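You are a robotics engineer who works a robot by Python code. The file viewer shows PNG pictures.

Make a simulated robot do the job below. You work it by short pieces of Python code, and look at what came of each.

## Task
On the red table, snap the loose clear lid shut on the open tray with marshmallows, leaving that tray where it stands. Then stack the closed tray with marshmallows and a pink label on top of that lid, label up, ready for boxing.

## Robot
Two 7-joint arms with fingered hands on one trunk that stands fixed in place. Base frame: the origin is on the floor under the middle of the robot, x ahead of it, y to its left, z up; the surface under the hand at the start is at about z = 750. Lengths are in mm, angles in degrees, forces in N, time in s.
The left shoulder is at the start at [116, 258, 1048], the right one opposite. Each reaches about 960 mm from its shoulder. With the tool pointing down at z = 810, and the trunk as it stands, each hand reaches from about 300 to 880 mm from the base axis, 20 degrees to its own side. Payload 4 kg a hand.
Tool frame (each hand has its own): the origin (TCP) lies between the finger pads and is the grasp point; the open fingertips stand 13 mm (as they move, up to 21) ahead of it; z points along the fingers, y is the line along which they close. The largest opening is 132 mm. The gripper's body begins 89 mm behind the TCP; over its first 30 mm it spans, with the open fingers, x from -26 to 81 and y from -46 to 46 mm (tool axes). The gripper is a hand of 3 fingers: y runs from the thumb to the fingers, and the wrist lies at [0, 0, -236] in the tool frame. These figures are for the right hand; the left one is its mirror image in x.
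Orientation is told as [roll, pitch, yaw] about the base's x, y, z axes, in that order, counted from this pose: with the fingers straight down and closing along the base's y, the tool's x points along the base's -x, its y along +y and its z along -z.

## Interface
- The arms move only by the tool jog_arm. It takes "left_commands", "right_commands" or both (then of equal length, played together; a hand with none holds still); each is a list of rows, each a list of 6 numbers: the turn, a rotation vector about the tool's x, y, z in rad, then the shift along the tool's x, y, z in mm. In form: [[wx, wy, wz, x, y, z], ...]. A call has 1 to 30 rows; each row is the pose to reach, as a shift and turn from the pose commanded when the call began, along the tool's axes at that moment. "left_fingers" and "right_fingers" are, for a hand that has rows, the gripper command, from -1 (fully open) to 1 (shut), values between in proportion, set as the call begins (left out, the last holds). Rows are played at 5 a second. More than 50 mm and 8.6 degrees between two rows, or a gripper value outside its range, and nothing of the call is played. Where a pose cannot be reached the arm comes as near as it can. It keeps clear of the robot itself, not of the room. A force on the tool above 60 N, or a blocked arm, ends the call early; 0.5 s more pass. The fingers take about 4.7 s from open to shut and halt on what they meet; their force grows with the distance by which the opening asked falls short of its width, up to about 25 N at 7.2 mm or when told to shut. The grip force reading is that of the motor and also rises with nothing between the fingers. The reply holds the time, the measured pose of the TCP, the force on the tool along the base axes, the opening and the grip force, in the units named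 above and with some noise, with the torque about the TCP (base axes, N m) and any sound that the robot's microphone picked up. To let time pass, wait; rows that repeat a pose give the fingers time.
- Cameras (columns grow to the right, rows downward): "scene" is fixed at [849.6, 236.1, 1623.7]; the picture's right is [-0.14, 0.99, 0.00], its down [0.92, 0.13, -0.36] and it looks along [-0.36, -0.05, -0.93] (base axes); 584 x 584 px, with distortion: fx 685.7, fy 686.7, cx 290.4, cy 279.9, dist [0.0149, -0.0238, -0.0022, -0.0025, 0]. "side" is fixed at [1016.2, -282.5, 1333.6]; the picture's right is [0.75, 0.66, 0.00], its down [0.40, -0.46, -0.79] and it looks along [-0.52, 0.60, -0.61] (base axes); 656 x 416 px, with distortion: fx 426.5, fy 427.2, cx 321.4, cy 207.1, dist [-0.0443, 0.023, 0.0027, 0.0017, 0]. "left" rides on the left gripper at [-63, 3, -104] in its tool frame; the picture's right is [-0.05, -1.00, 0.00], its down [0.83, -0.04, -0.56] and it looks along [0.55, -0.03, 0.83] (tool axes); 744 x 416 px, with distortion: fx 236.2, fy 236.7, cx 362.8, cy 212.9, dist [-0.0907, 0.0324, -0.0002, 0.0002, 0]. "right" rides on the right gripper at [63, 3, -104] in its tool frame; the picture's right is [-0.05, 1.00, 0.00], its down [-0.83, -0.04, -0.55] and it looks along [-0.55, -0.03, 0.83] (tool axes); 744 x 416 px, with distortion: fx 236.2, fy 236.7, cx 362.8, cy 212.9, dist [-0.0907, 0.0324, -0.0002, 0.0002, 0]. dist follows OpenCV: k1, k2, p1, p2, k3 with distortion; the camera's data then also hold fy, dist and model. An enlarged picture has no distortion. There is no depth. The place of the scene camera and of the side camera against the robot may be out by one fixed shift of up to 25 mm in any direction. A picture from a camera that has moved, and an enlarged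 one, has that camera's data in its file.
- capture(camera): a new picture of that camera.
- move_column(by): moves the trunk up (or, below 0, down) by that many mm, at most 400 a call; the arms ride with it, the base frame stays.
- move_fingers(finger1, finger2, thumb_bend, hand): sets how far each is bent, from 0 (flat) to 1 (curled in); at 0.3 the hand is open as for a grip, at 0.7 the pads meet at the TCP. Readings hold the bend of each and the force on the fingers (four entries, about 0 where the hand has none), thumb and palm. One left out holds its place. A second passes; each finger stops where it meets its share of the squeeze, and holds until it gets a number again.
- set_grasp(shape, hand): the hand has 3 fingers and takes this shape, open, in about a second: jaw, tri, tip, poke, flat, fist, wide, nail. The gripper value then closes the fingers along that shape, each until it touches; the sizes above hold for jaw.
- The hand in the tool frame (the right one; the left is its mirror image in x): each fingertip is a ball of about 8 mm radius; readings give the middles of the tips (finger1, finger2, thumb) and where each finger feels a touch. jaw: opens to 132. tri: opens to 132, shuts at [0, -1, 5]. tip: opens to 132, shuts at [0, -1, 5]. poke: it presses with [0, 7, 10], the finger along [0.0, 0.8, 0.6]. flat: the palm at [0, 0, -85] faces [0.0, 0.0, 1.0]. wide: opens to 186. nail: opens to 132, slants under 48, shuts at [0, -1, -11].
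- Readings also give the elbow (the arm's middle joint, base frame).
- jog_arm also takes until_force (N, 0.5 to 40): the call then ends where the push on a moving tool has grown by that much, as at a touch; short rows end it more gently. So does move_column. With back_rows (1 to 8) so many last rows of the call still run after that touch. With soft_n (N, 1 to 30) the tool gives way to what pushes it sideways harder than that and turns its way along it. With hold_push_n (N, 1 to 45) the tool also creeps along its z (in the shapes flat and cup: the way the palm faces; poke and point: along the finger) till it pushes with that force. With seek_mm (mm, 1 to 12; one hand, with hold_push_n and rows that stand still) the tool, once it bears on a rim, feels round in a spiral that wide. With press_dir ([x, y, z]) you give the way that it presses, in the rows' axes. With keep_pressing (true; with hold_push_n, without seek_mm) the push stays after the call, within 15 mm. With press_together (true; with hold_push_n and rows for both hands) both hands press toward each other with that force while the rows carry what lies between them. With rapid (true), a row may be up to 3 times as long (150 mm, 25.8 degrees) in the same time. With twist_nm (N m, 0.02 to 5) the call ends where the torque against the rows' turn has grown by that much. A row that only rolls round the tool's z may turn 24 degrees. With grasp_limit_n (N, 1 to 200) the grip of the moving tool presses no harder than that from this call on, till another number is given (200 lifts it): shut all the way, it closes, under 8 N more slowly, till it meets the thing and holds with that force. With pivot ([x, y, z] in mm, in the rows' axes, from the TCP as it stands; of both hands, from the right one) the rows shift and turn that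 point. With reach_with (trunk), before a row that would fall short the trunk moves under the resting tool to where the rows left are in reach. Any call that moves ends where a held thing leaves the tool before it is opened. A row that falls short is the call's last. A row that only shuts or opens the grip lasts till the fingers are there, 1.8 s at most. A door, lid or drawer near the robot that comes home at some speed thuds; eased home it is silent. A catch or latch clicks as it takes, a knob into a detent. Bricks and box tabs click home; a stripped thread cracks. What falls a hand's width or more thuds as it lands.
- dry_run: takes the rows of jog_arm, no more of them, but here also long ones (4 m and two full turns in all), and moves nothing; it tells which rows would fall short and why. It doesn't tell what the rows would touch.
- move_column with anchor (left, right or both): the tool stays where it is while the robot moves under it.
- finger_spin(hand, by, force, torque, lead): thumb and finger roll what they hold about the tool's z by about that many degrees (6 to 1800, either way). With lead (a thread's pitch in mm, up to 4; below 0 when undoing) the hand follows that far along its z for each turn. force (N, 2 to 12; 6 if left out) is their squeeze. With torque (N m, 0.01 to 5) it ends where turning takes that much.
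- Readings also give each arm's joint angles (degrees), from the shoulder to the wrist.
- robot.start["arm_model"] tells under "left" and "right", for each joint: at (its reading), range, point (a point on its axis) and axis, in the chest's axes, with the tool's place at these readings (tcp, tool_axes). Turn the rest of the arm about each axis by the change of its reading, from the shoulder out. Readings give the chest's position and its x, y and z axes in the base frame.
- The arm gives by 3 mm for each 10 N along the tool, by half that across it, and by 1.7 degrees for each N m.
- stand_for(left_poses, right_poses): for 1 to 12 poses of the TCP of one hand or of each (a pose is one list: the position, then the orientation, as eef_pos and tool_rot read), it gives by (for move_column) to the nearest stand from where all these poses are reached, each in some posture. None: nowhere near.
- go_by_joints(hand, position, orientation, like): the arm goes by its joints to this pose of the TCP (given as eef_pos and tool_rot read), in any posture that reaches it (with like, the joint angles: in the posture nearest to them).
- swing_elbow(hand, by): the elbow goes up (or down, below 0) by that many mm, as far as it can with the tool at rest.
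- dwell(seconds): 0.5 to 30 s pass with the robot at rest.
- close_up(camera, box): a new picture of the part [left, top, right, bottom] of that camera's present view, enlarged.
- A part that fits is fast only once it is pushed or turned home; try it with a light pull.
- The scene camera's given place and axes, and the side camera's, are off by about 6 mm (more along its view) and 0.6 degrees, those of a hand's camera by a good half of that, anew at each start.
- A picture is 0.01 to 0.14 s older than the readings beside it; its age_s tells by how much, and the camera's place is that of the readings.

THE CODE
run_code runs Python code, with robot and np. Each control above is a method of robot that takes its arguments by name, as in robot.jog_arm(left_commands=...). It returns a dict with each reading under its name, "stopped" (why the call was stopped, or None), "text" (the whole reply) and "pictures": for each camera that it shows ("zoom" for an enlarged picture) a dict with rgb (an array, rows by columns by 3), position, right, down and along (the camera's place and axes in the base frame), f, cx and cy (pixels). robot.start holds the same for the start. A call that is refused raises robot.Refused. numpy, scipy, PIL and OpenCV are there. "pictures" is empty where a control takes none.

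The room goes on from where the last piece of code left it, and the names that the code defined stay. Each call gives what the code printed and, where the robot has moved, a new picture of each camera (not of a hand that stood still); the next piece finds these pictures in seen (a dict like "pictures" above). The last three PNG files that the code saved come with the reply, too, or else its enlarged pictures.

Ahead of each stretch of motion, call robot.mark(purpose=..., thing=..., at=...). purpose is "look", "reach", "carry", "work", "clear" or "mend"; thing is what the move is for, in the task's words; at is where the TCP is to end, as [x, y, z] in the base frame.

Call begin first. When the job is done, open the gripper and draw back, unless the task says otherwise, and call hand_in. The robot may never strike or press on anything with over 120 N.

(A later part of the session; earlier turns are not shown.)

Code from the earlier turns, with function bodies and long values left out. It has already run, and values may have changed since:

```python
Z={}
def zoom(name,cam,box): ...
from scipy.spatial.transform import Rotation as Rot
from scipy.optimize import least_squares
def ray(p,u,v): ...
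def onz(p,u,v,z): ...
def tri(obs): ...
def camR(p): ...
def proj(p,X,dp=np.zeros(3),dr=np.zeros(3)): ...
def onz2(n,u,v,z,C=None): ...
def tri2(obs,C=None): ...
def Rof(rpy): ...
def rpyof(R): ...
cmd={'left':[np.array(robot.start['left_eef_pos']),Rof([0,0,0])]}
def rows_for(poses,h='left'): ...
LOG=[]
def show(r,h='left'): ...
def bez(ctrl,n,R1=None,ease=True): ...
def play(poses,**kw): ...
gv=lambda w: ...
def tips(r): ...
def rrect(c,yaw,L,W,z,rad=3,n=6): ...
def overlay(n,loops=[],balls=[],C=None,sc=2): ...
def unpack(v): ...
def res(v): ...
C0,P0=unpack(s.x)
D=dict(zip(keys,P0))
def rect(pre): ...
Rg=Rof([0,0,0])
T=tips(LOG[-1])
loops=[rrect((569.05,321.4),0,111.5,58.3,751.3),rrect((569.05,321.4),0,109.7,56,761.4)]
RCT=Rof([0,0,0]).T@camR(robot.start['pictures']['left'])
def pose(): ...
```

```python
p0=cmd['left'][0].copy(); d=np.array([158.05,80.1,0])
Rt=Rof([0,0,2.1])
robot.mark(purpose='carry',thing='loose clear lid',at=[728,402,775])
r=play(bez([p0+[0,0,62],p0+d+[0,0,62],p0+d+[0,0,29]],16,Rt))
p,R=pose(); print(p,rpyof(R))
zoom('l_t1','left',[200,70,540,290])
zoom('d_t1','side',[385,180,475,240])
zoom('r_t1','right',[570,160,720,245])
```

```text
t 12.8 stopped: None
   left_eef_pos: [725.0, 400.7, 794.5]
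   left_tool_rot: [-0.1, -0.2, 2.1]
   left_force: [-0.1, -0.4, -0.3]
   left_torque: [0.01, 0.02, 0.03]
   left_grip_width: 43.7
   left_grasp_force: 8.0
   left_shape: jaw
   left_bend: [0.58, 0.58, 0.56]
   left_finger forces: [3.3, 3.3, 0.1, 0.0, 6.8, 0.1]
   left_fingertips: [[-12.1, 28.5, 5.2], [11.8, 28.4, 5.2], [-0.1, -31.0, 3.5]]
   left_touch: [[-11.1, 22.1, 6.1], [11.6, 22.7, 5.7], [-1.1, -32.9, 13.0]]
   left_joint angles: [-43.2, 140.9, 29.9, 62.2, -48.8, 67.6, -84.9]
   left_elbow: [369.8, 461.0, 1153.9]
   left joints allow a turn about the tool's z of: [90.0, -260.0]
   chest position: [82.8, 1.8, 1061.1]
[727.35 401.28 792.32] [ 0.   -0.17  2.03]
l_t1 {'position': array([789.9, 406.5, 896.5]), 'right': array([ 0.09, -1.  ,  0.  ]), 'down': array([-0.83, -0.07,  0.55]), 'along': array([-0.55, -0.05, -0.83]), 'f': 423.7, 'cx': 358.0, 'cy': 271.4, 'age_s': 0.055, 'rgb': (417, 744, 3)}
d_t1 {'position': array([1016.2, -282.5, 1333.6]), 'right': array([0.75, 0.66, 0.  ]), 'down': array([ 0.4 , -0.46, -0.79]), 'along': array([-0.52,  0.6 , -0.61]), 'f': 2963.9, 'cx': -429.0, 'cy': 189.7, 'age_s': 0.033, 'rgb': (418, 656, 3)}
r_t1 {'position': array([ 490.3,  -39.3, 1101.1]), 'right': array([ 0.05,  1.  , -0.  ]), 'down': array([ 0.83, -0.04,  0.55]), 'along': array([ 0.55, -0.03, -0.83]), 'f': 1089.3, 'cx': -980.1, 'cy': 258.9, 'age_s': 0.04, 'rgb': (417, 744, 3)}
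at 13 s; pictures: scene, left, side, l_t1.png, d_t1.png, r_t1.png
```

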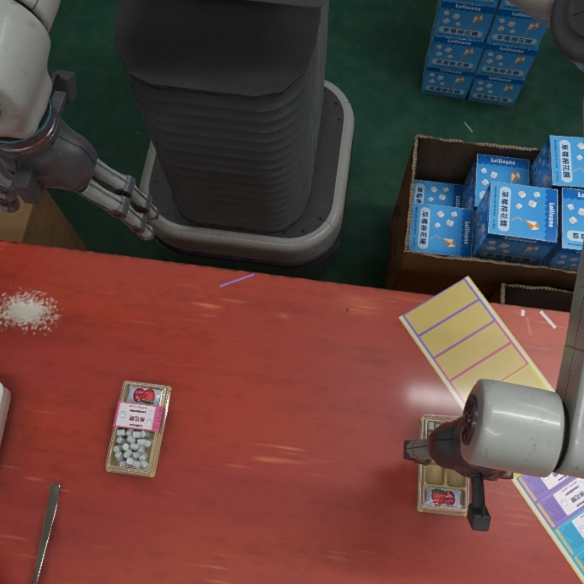

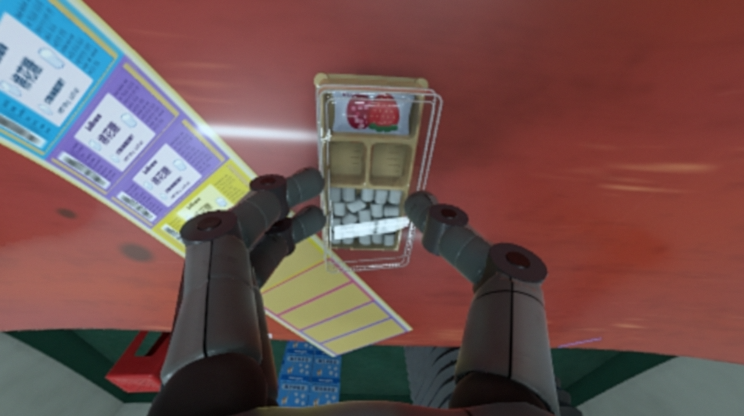

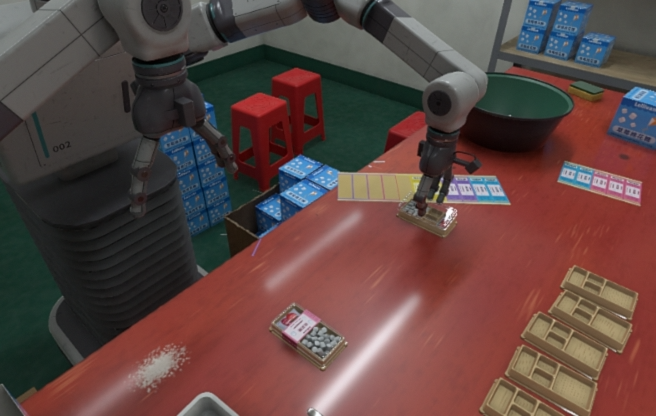

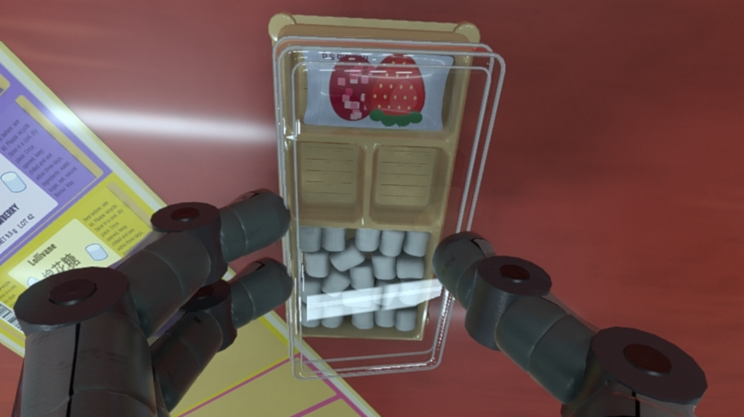

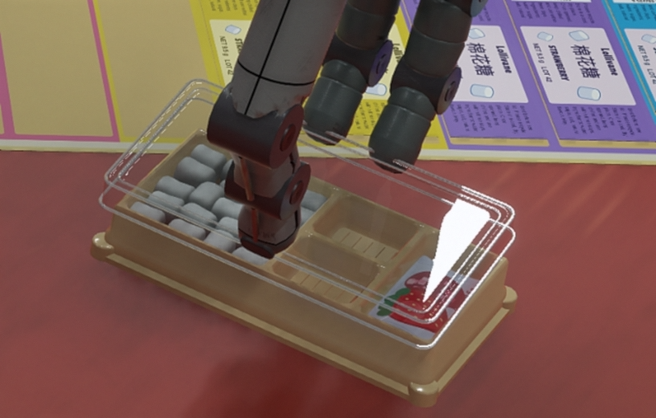

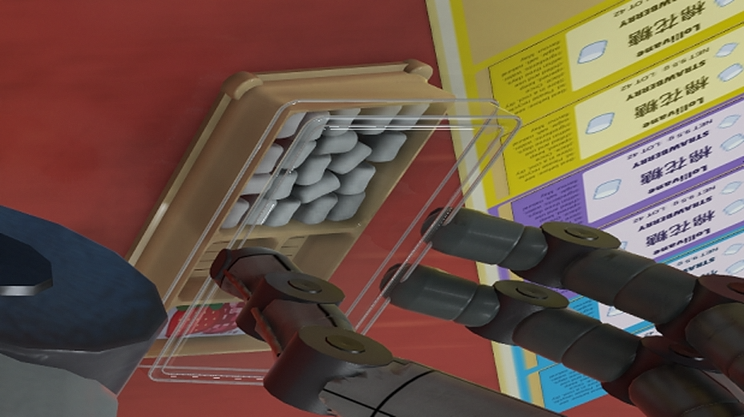

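```python
zoom('s_t1','scene',[385,405,500,520])
zoom('l_t1b','left',[290,62,470,180])
zoom('l_t1c','left',[290,180,450,280])
for n in ['l_t1','d_t1','r_t1']: overlay(n,[rrect((727.2,401.5),2.1,106.4,52.8,769.8,rad=1.5)])
```

```text
s_t1 {'position': array([ 849.6,  236.1, 1623.7]), 'right': array([-0.14,  0.99,  0.  ]), 'down': array([ 0.92,  0.13, -0.36]), 'along': array([-0.36, -0.05, -0.93]), 'f': 3468.8, 'cx': -479.4, 'cy': -632.4, 'age_s': 0.021, 'rgb': (584, 584, 3)}
l_t1b {'position': array([789.9, 406.5, 896.5]), 'right': array([ 0.09, -1.  ,  0.  ]), 'down': array([-0.83, -0.07,  0.55]), 'along': array([-0.55, -0.05, -0.83]), 'f': 788.0, 'cx': 311.1, 'cy': 526.4, 'age_s': 0.055, 'rgb': (417, 744, 3)}
l_t1c {'position': array([789.9, 406.5, 896.5]), 'right': array([ 0.09, -1.  ,  0.  ]), 'down': array([-0.83, -0.07,  0.55]), 'along': array([-0.55, -0.05, -0.83]), 'f': 970.2, 'cx': 341.4, 'cy': 136.8, 'age_s': 0.055, 'rgb': (417, 744, 3)}
at 13 s; pictures: o_l_t1.png, o_d_t1.png, o_r_t1.png
```

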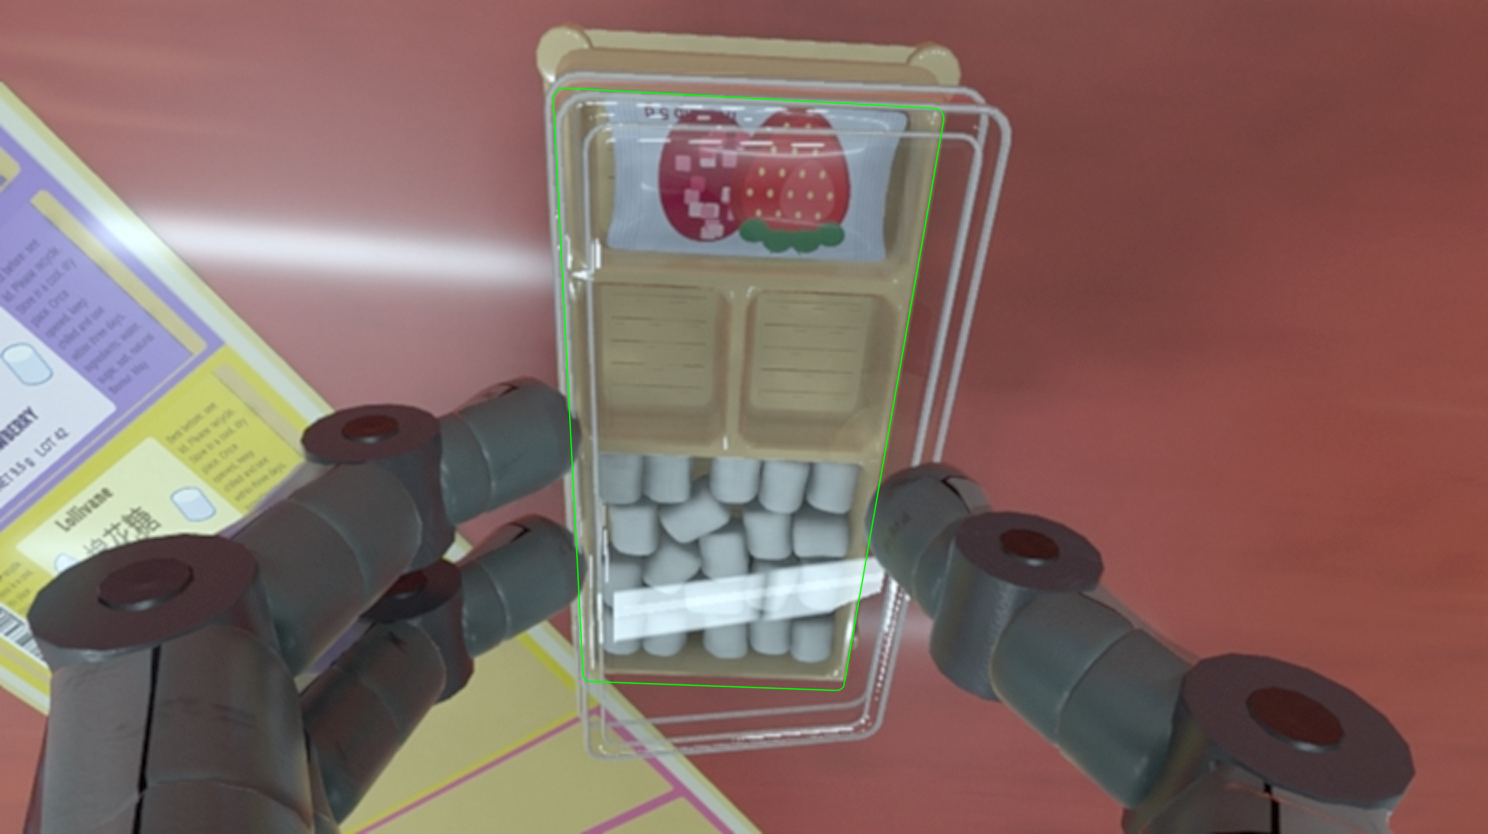

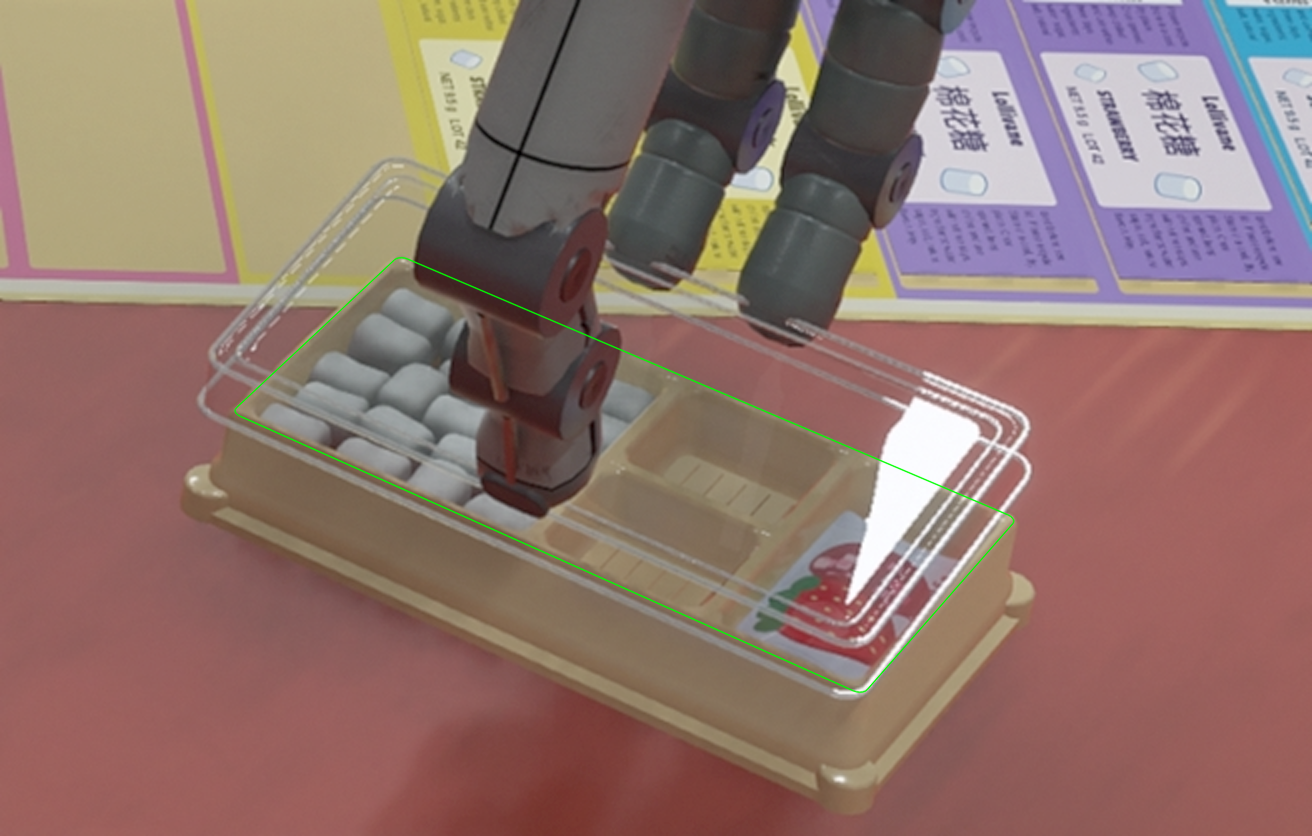

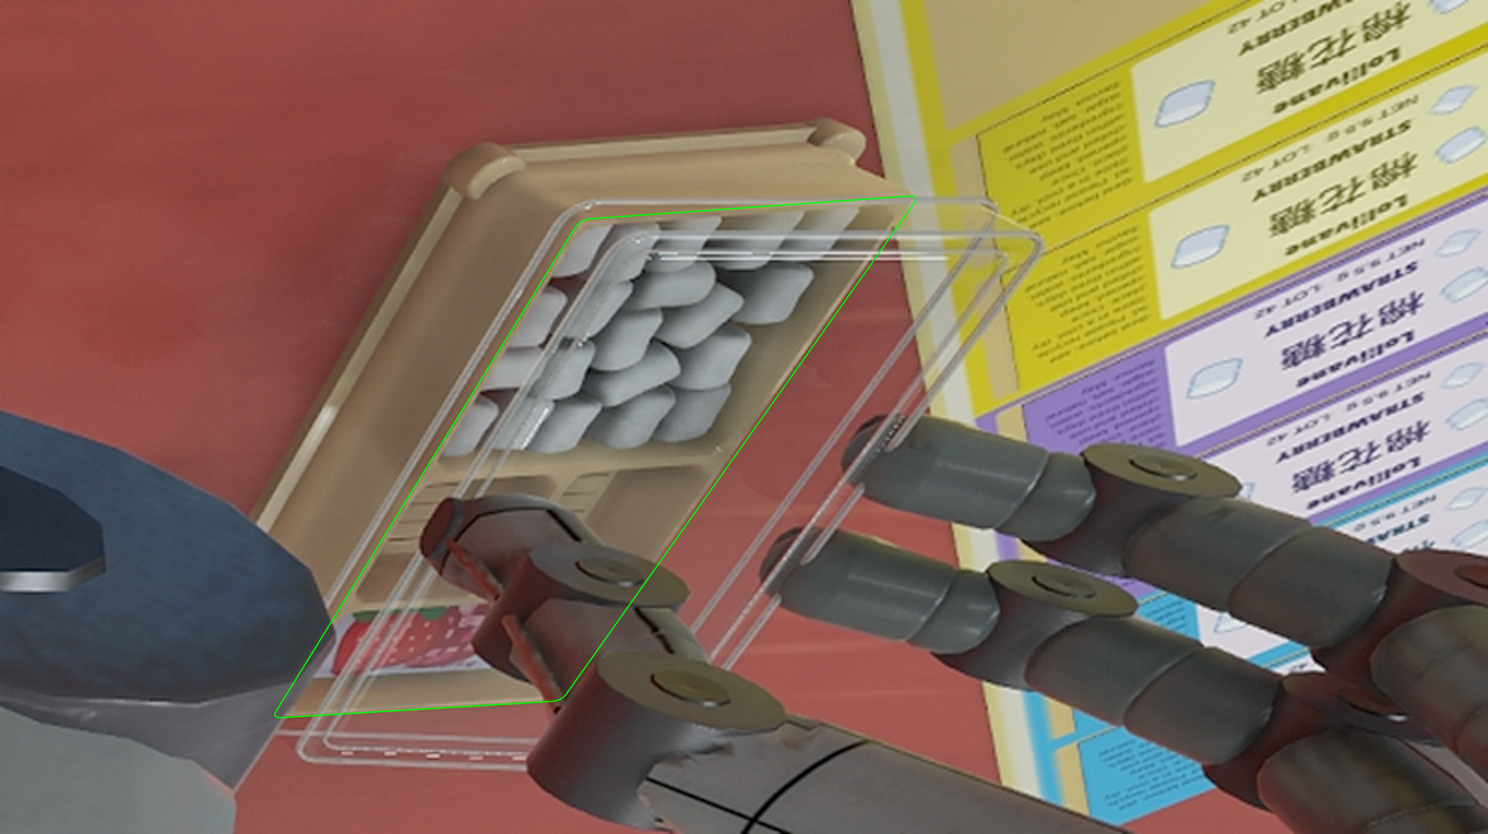

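```python
from scipy.ndimage import map_coordinates, gaussian_filter
LB=(111.5,58.3,0.4); LT=(109.7,56.0,10.5)
def lidpt(x,q): return Rot.from_euler('xyz',x[3:6],degrees=True).apply(q)+x[:3]
def corner(loop,k): return np.array([(1 if k[0]=='p' else -1)*loop[0]/2,(1 if k[1]=='p' else -1)*loop[1]/2,loop[2]])
def fit_lid(O,W,x0,ln):
    def f(v):
        C=dict(C0); C['l']=(C0['l'][0]+v[6:9],C0['l'][1]+v[9:12]); r=[v[6:9]/1.5,v[9:12]/np.radians(.2)]
        for n,loop,k,u,w in O: r.append((proj(Z[n],lidpt(v,corner(loop,k)),*C[n[0]])[0]-[u/2-.25,w/2-.25])/1.2)
        for n,k,u,w in W: r.append((proj(Z[n],D[k],*C[n[0]])[0]-[u/2-.25,w/2-.25])/1.0)
        return np.concatenate(r)
    s=least_squares(f,np.r_[x0,np.zeros(6)],loss='soft_l1',x_scale='jac'); print(np.round(s.fun,1))
    for n in ln: C0[n]=(C0['l'][0]+s.x[6:9],C0['l'][1]+s.x[9:12])
    return s.x[:6]
def lidloops(x): return [lidpt(x,rrect((0,0),0,*LB,rad=3.8)),lidpt(x,rrect((0,0),0,*LT,rad=3.4))]
O=[('d_t1',LT,'mm',205,363),('d_t1',LT,'mp',387,153),('d_t1',LT,'pm',860,652),('d_t1',LT,'pp',1035,418),
('d_t1',LB,'mm',195,408),('d_t1',LB,'pm',858,702),('d_t1',LB,'pp',1037,462),
('r_t1',LT,'mm',628,236),('r_t1',LT,'mp',1050,234),('r_t1',LT,'pm',295,761),('r_t1',LB,'mm',575,203),('r_t1',LB,'mp',1003,201),
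('l_t1',LT,'pp',560,95),('l_t1',LT,'pm',1011,110),('l_t1',LT,'mm',877,736),('l_t1',LT,'mp',589,757),('l_t1',LB,'pp',548,76),('l_t1',LB,'pm',988,92)]
W=[('l_t1','tf_pp',565,55),('l_t1','tf_pm',932,73),('l_t1','tt_mm',845,688)]
xl=fit_lid(O,W,[727,399,778,8,0,2],['l_t1','l_t1b','l_t1c']); print(xl)
trim=rrect((727.2,401.5),2.1,106.4,52.8,769.8,rad=1.5)
for n in ['l_t1','d_t1','s_t1']: overlay(n,lidloops(xl)+[trim])
```

```text
[-0.8  0.3  1.3  0.2 -0.1  0.1 -0.4 -0.9  0.9  0.2  0.6 -1.1  0.6  0.9 -0.9  0.5 -0.9  0.7 -0.1  1.3 -1.2 -0.1  1.8 -0.3  0.4  0.  -2.   0.1  1.1 -0.5 -2.2
 -0.3  1.1  0.3  0.3 -0.7 -0.1  0.4 -1.1 -0.1  0.9  0.4  0.3 -0.1 -0.2  3.2  0.1 -3.4]
[725.77 398.89 775.68   8.72  -0.31   2.08]
at 13 s; pictures: o_l_t1.png, o_d_t1.png, o_s_t1.png
```

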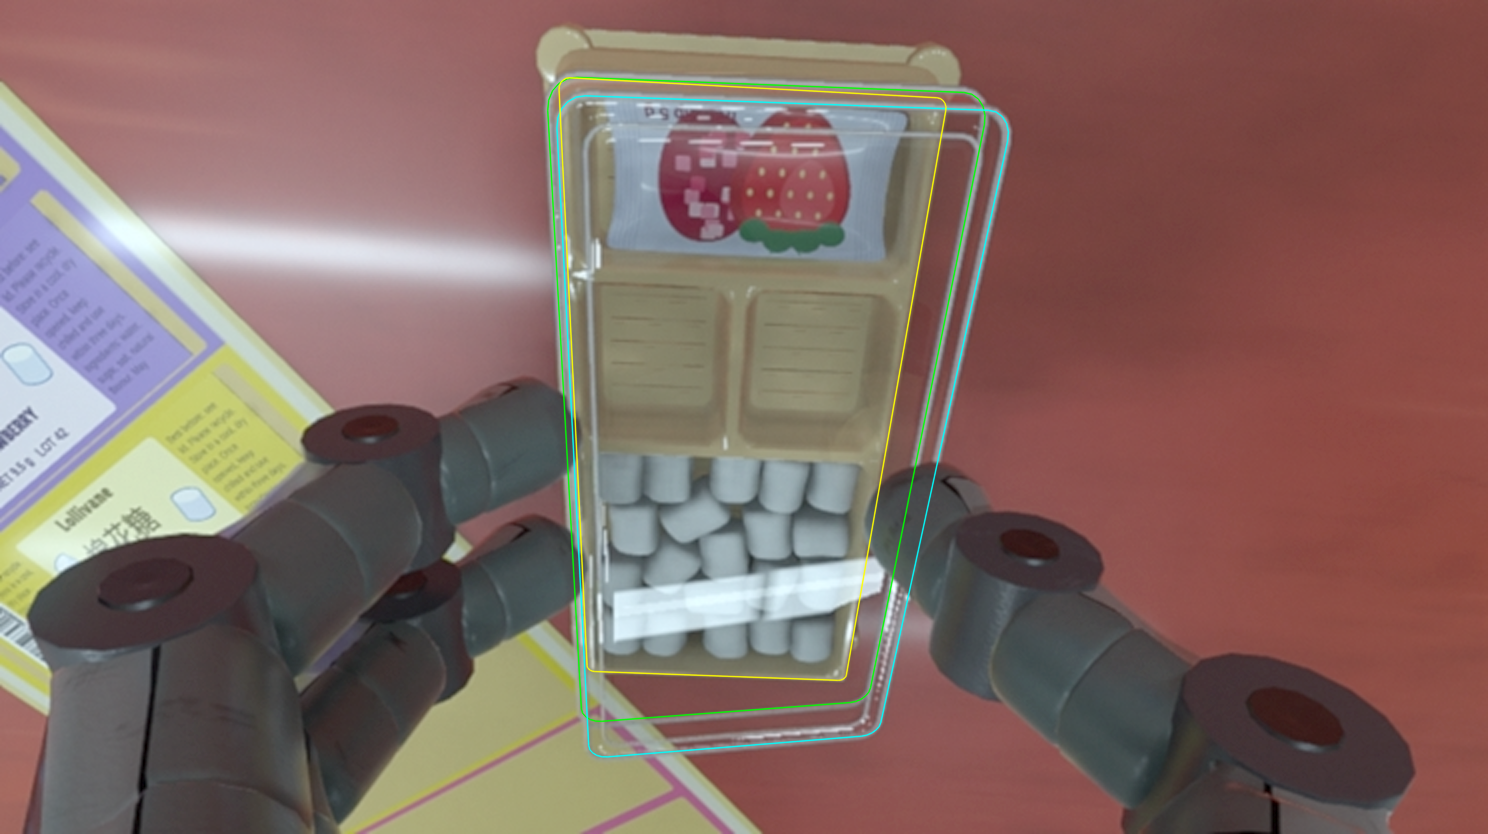

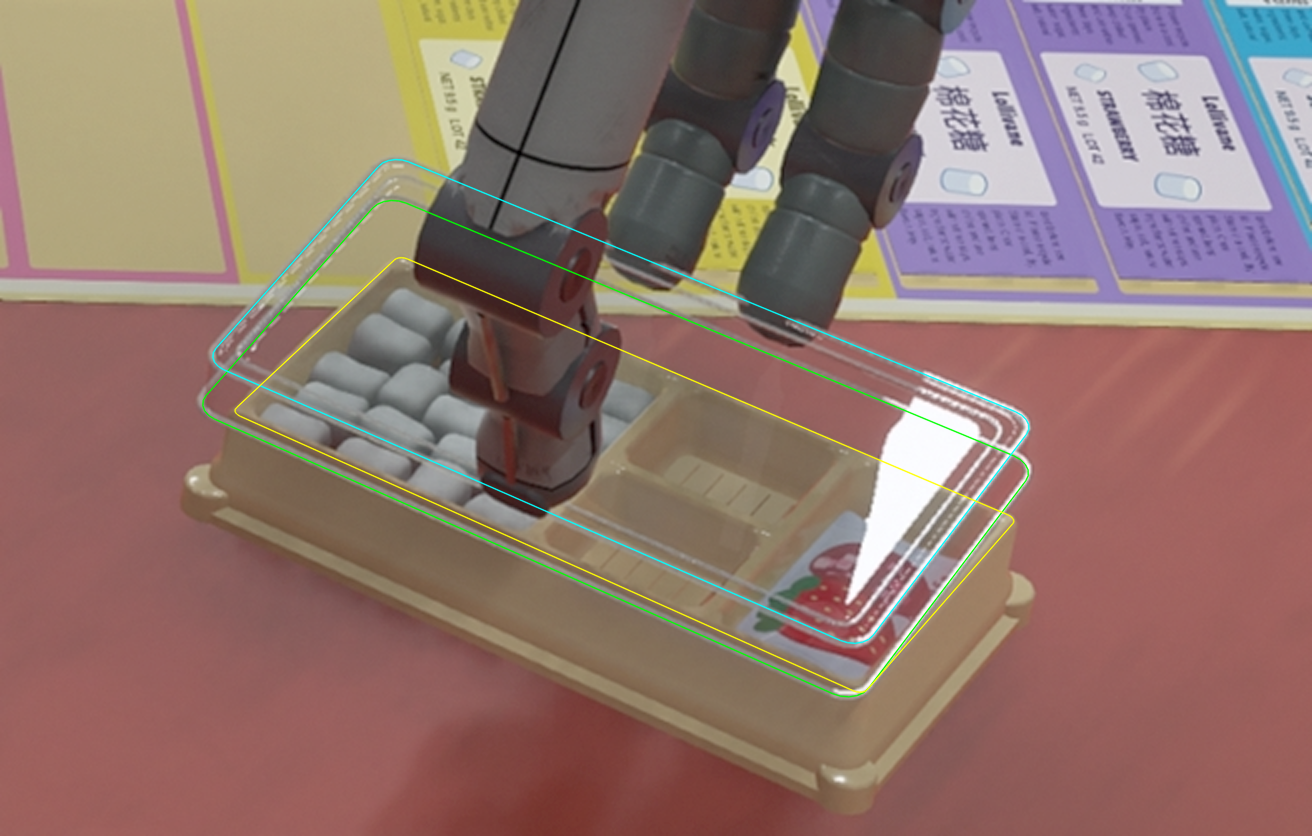

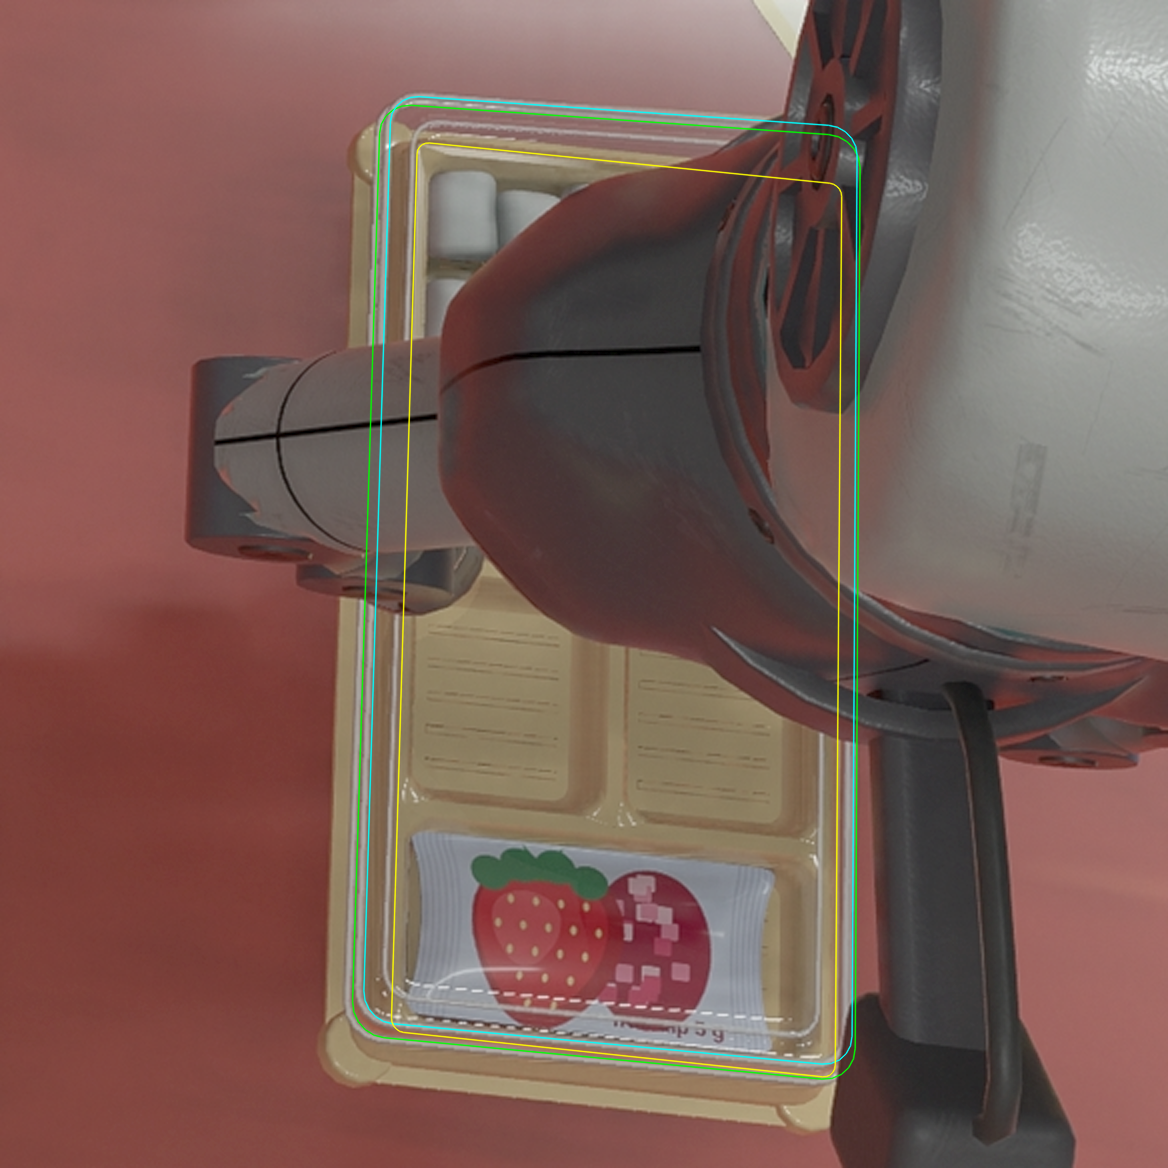

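```python
def lid_move(xl,tcp,target,n):
    Rl=Rot.from_euler('xyz',xl[3:],degrees=True); Rd=Rot.from_euler('xyz',target[3:],degrees=True)*Rl.inv()
    p0,Rc=cmd['left']; out=[]
    for i in range(1,n+1):
        s=0.5-0.5*np.cos(np.pi*i/n); Rs=Rot.from_rotvec(Rd.as_rotvec()*s)
        c=xl[:3]+s*(np.array(target[:3])-xl[:3]); t=c+Rs.apply(tcp-xl[:3])
        out.append((p0+t-tcp,Rs.as_matrix()@Rc))
    return out
tcp=np.array([726.15,401.7,794.3])
path=lid_move(xl,tcp,[727.1,401.5,772.3,0,0,2.1],6)
print(path[-1][0],rpyof(path[-1][1])); print(robot.dry_run(left_commands=rows_for(path))['text'])
robot.mark(purpose='carry',thing='loose clear lid',at=[728,407,780])
r=play(path)
p,R=pose(); print(p,rpyof(R))
def views(tag):
    import io,contextlib
    with contextlib.redirect_stdout(io.StringIO()):
        zoom('l_'+tag,'left',[200,70,540,290]); zoom('d_'+tag,'side',[385,180,475,240]); zoom('r_'+tag,'right',[570,160,720,245]); zoom('s_'+tag,'scene',[385,405,500,520])
views('t2')
xe=np.array([727.1,401.5,772.3,0,0,2.1])
for n in ['r_t2','d_t2','s_t2']: overlay(n,lidloops(xe))
```

```text
[729.67 407.3  789.48] [-8.72  0.31  2.08]
every row is in reach
left fingertips at the last pose, as now bent (base frame): [[739.0, 434.0, 781.0], [715.0, 434.0, 782.0], [730.0, 375.0, 792.0]]
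t 14.5 stopped: None
   left_eef_pos: [728.6, 407.0, 790.5]
   left_tool_rot: [-8.8, 0.3, 1.9]
   left_force: [0.6, -0.5, -0.5]
   left_torque: [0.03, 0.02, -0.03]
   left_grip_width: 43.7
   left_grasp_force: 8.2
   left_shape: jaw
   left_bend: [0.58, 0.58, 0.56]
   left_finger forces: [3.3, 3.3, 0.1, 0.0, 6.8, 0.0]
   left_fingertips: [[-12.1, 28.5, 5.2], [11.8, 28.4, 5.2], [-0.1, -31.0, 3.5]]
   left_touch: [[-10.3, 22.0, 5.7], [12.1, 22.5, 5.9], [-1.5, -33.6, 14.3]]
   left_joint angles: [-46.9, 137.2, 33.4, 58.3, -42.6, 69.4, -92.1]
   left_elbow: [361.6, 477.0, 1135.8]
   left joints allow a turn about the tool's z of: [80.0, -270.0]
   chest position: [82.7, 1.9, 1061.1]
[727.55 407.97 789.6 ] [-8.77  0.47  1.99]
at 14 s; pictures: scene, left, side, o_r_t2.png, o_d_t2.png, o_s_t2.png
```

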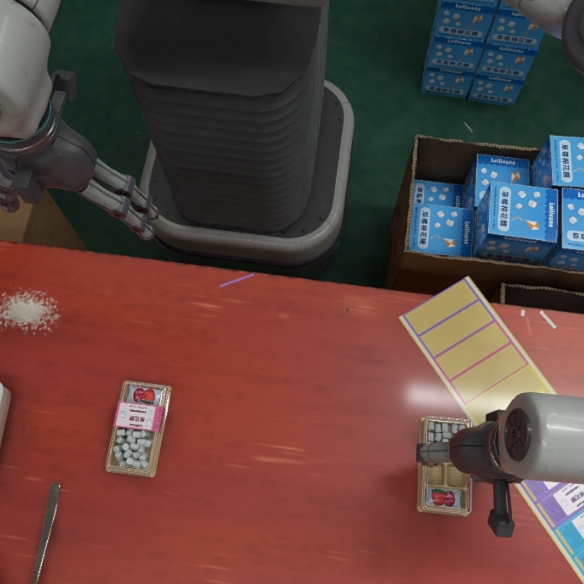

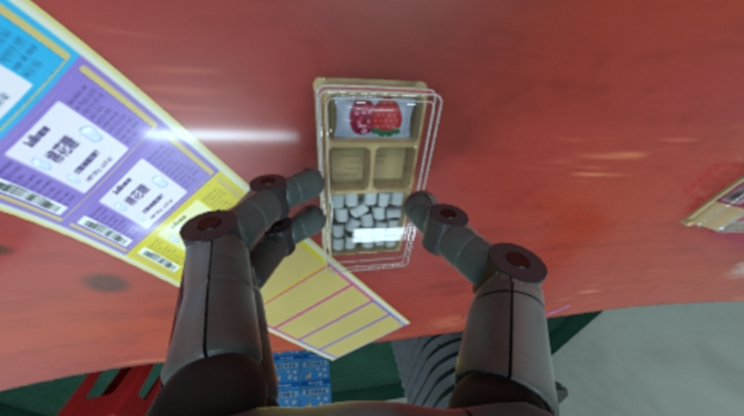

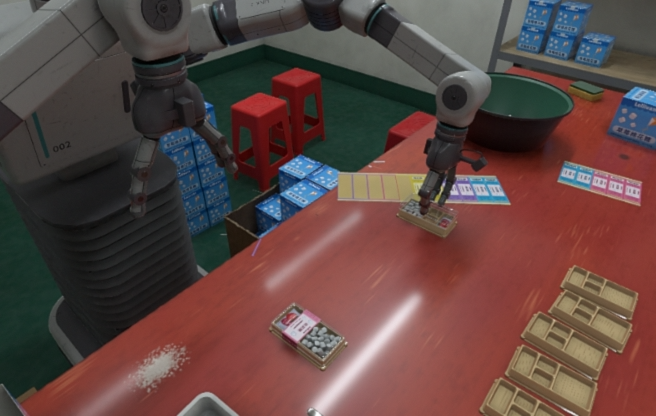

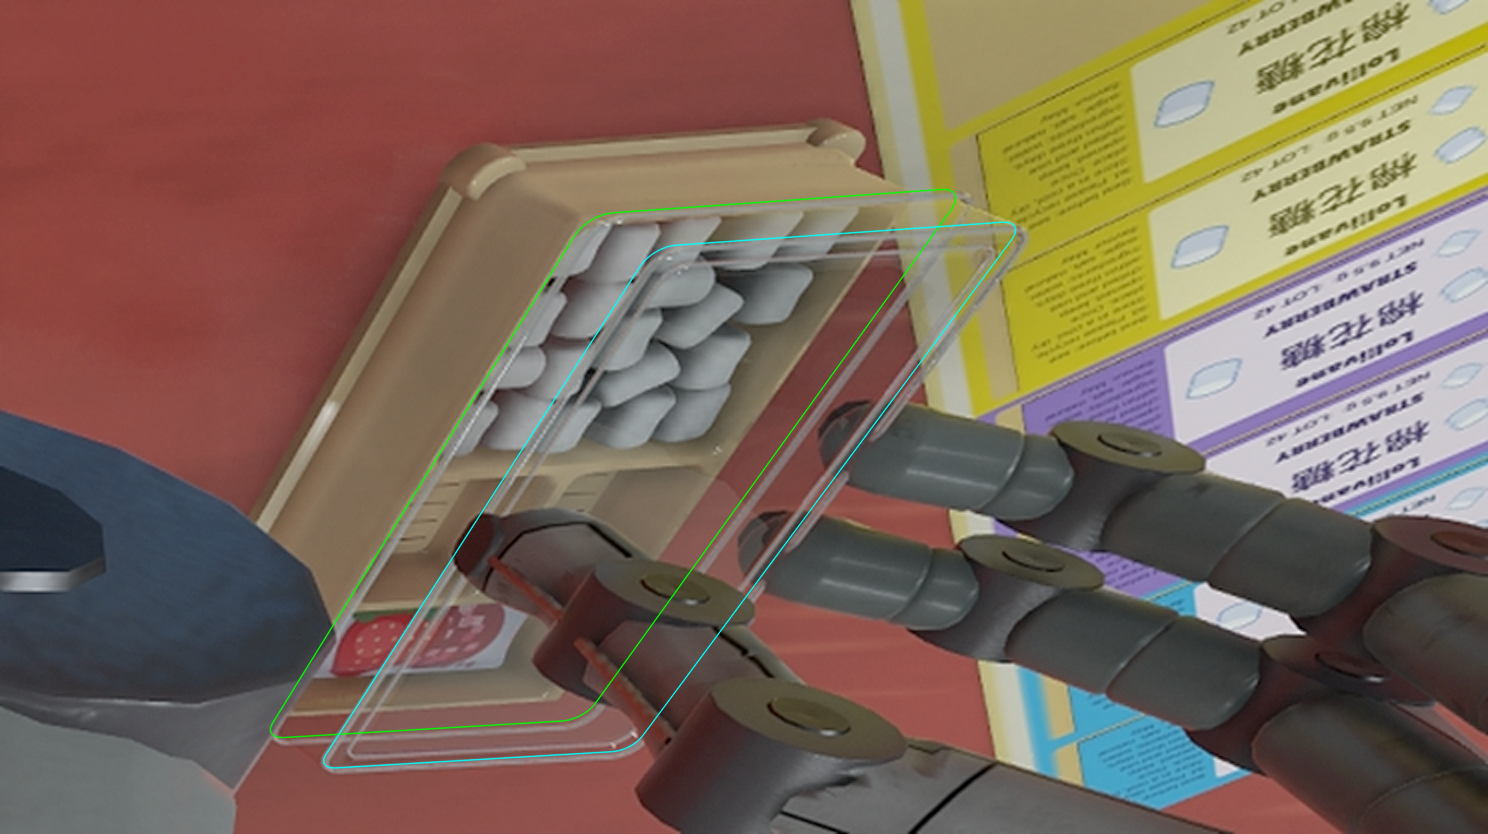

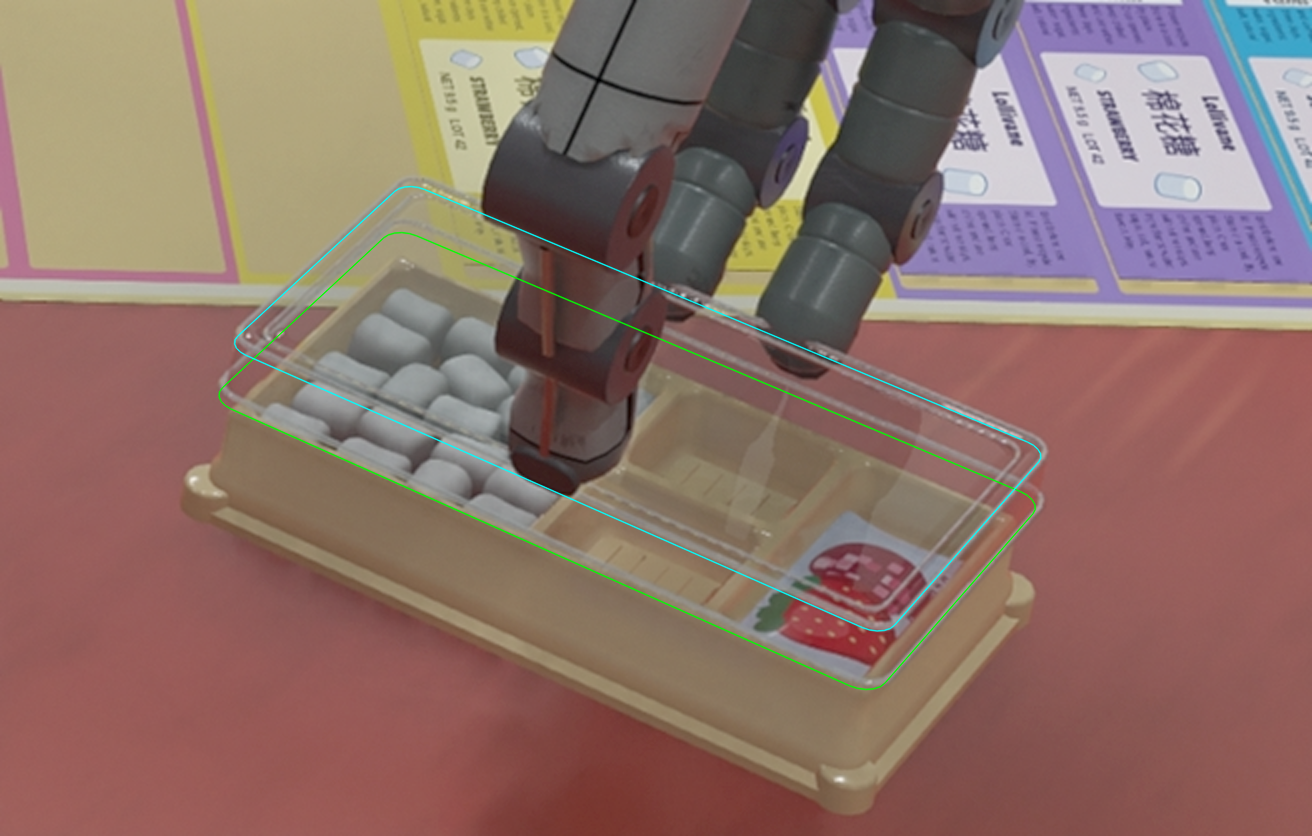

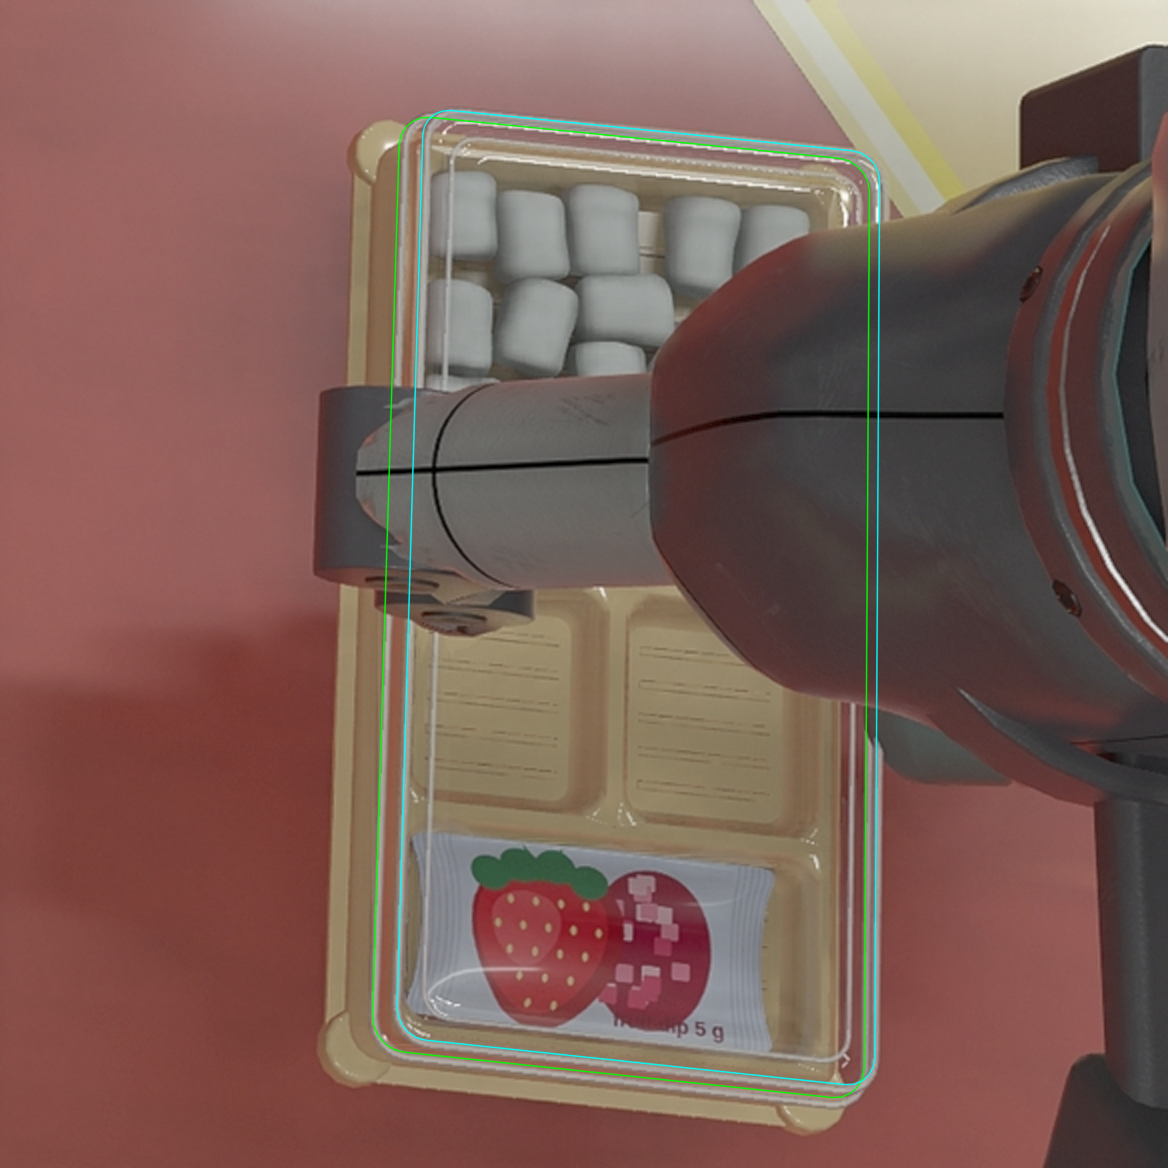

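```python
p0,Rc=cmd['left']; p0=p0.copy()
dz=[0.7,2,3.5,5,6.5,8,9.2,10.2,11.2,12.2,13.2,14.2,15.2,16]
dx=[-0.6,-1]+[-1]*12
robot.mark(purpose='carry',thing='loose clear lid',at=[728,407,777])
r=play([(p0+[a,0,-b],Rc) for a,b in zip(dx,dz)],until_force=2.5)
p,R=pose(); print(p,rpyof(R))
views('t3')
xe=np.array([727.1,401.5,760.3,0,0,2.1])
for n in ['r_t3','d_t3','s_t3']: overlay(n,lidloops(xe))
```

```text
t 16.6 stopped: stopped in row 8 (left hand): the force on the tool changed by as much as was asked; the commanded pose now lies on the row's line, as far along as the tool got
   left_eef_pos: [727.8, 406.2, 782.5]
   left_tool_rot: [-8.8, 0.3, 2.0]
   left_force: [0.4, -0.5, 1.3]
   left_torque: [-0.01, -0.04, 0.0]
   left_grip_width: 43.1
   left_grasp_force: 8.0
   left_shape: jaw
   left_bend: [0.58, 0.58, 0.57]
   left_finger forces: [3.7, 3.2, 0.1, 0.1, 7.8, 0.0]
   left_fingertips: [[-12.4, 27.9, 5.1], [11.8, 28.4, 5.2], [-0.4, -29.3, 4.0]]
   left_touch: [[-10.9, 22.0, 5.8], [12.1, 23.5, 6.1], [0.1, -33.8, 14.4]]
   left_joint angles: [-47.4, 137.1, 33.2, 58.8, -42.6, 68.3, -92.0]
   left_elbow: [360.6, 476.1, 1134.9]
   left joints allow a turn about the tool's z of: [80.0, -270.0]
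   chest position: [82.7, 1.9, 1061.1]
   stopped in row 8 (left hand): the force on the tool changed by as much as was asked; the commanded pose now lies on the row's line, as far along as the tool got
[727.24 405.38 780.  ] [-8.83  0.37  1.98]
at 17 s; pictures: scene, left, side, o_r_t3.png, o_d_t3.png, o_s_t3.png
```

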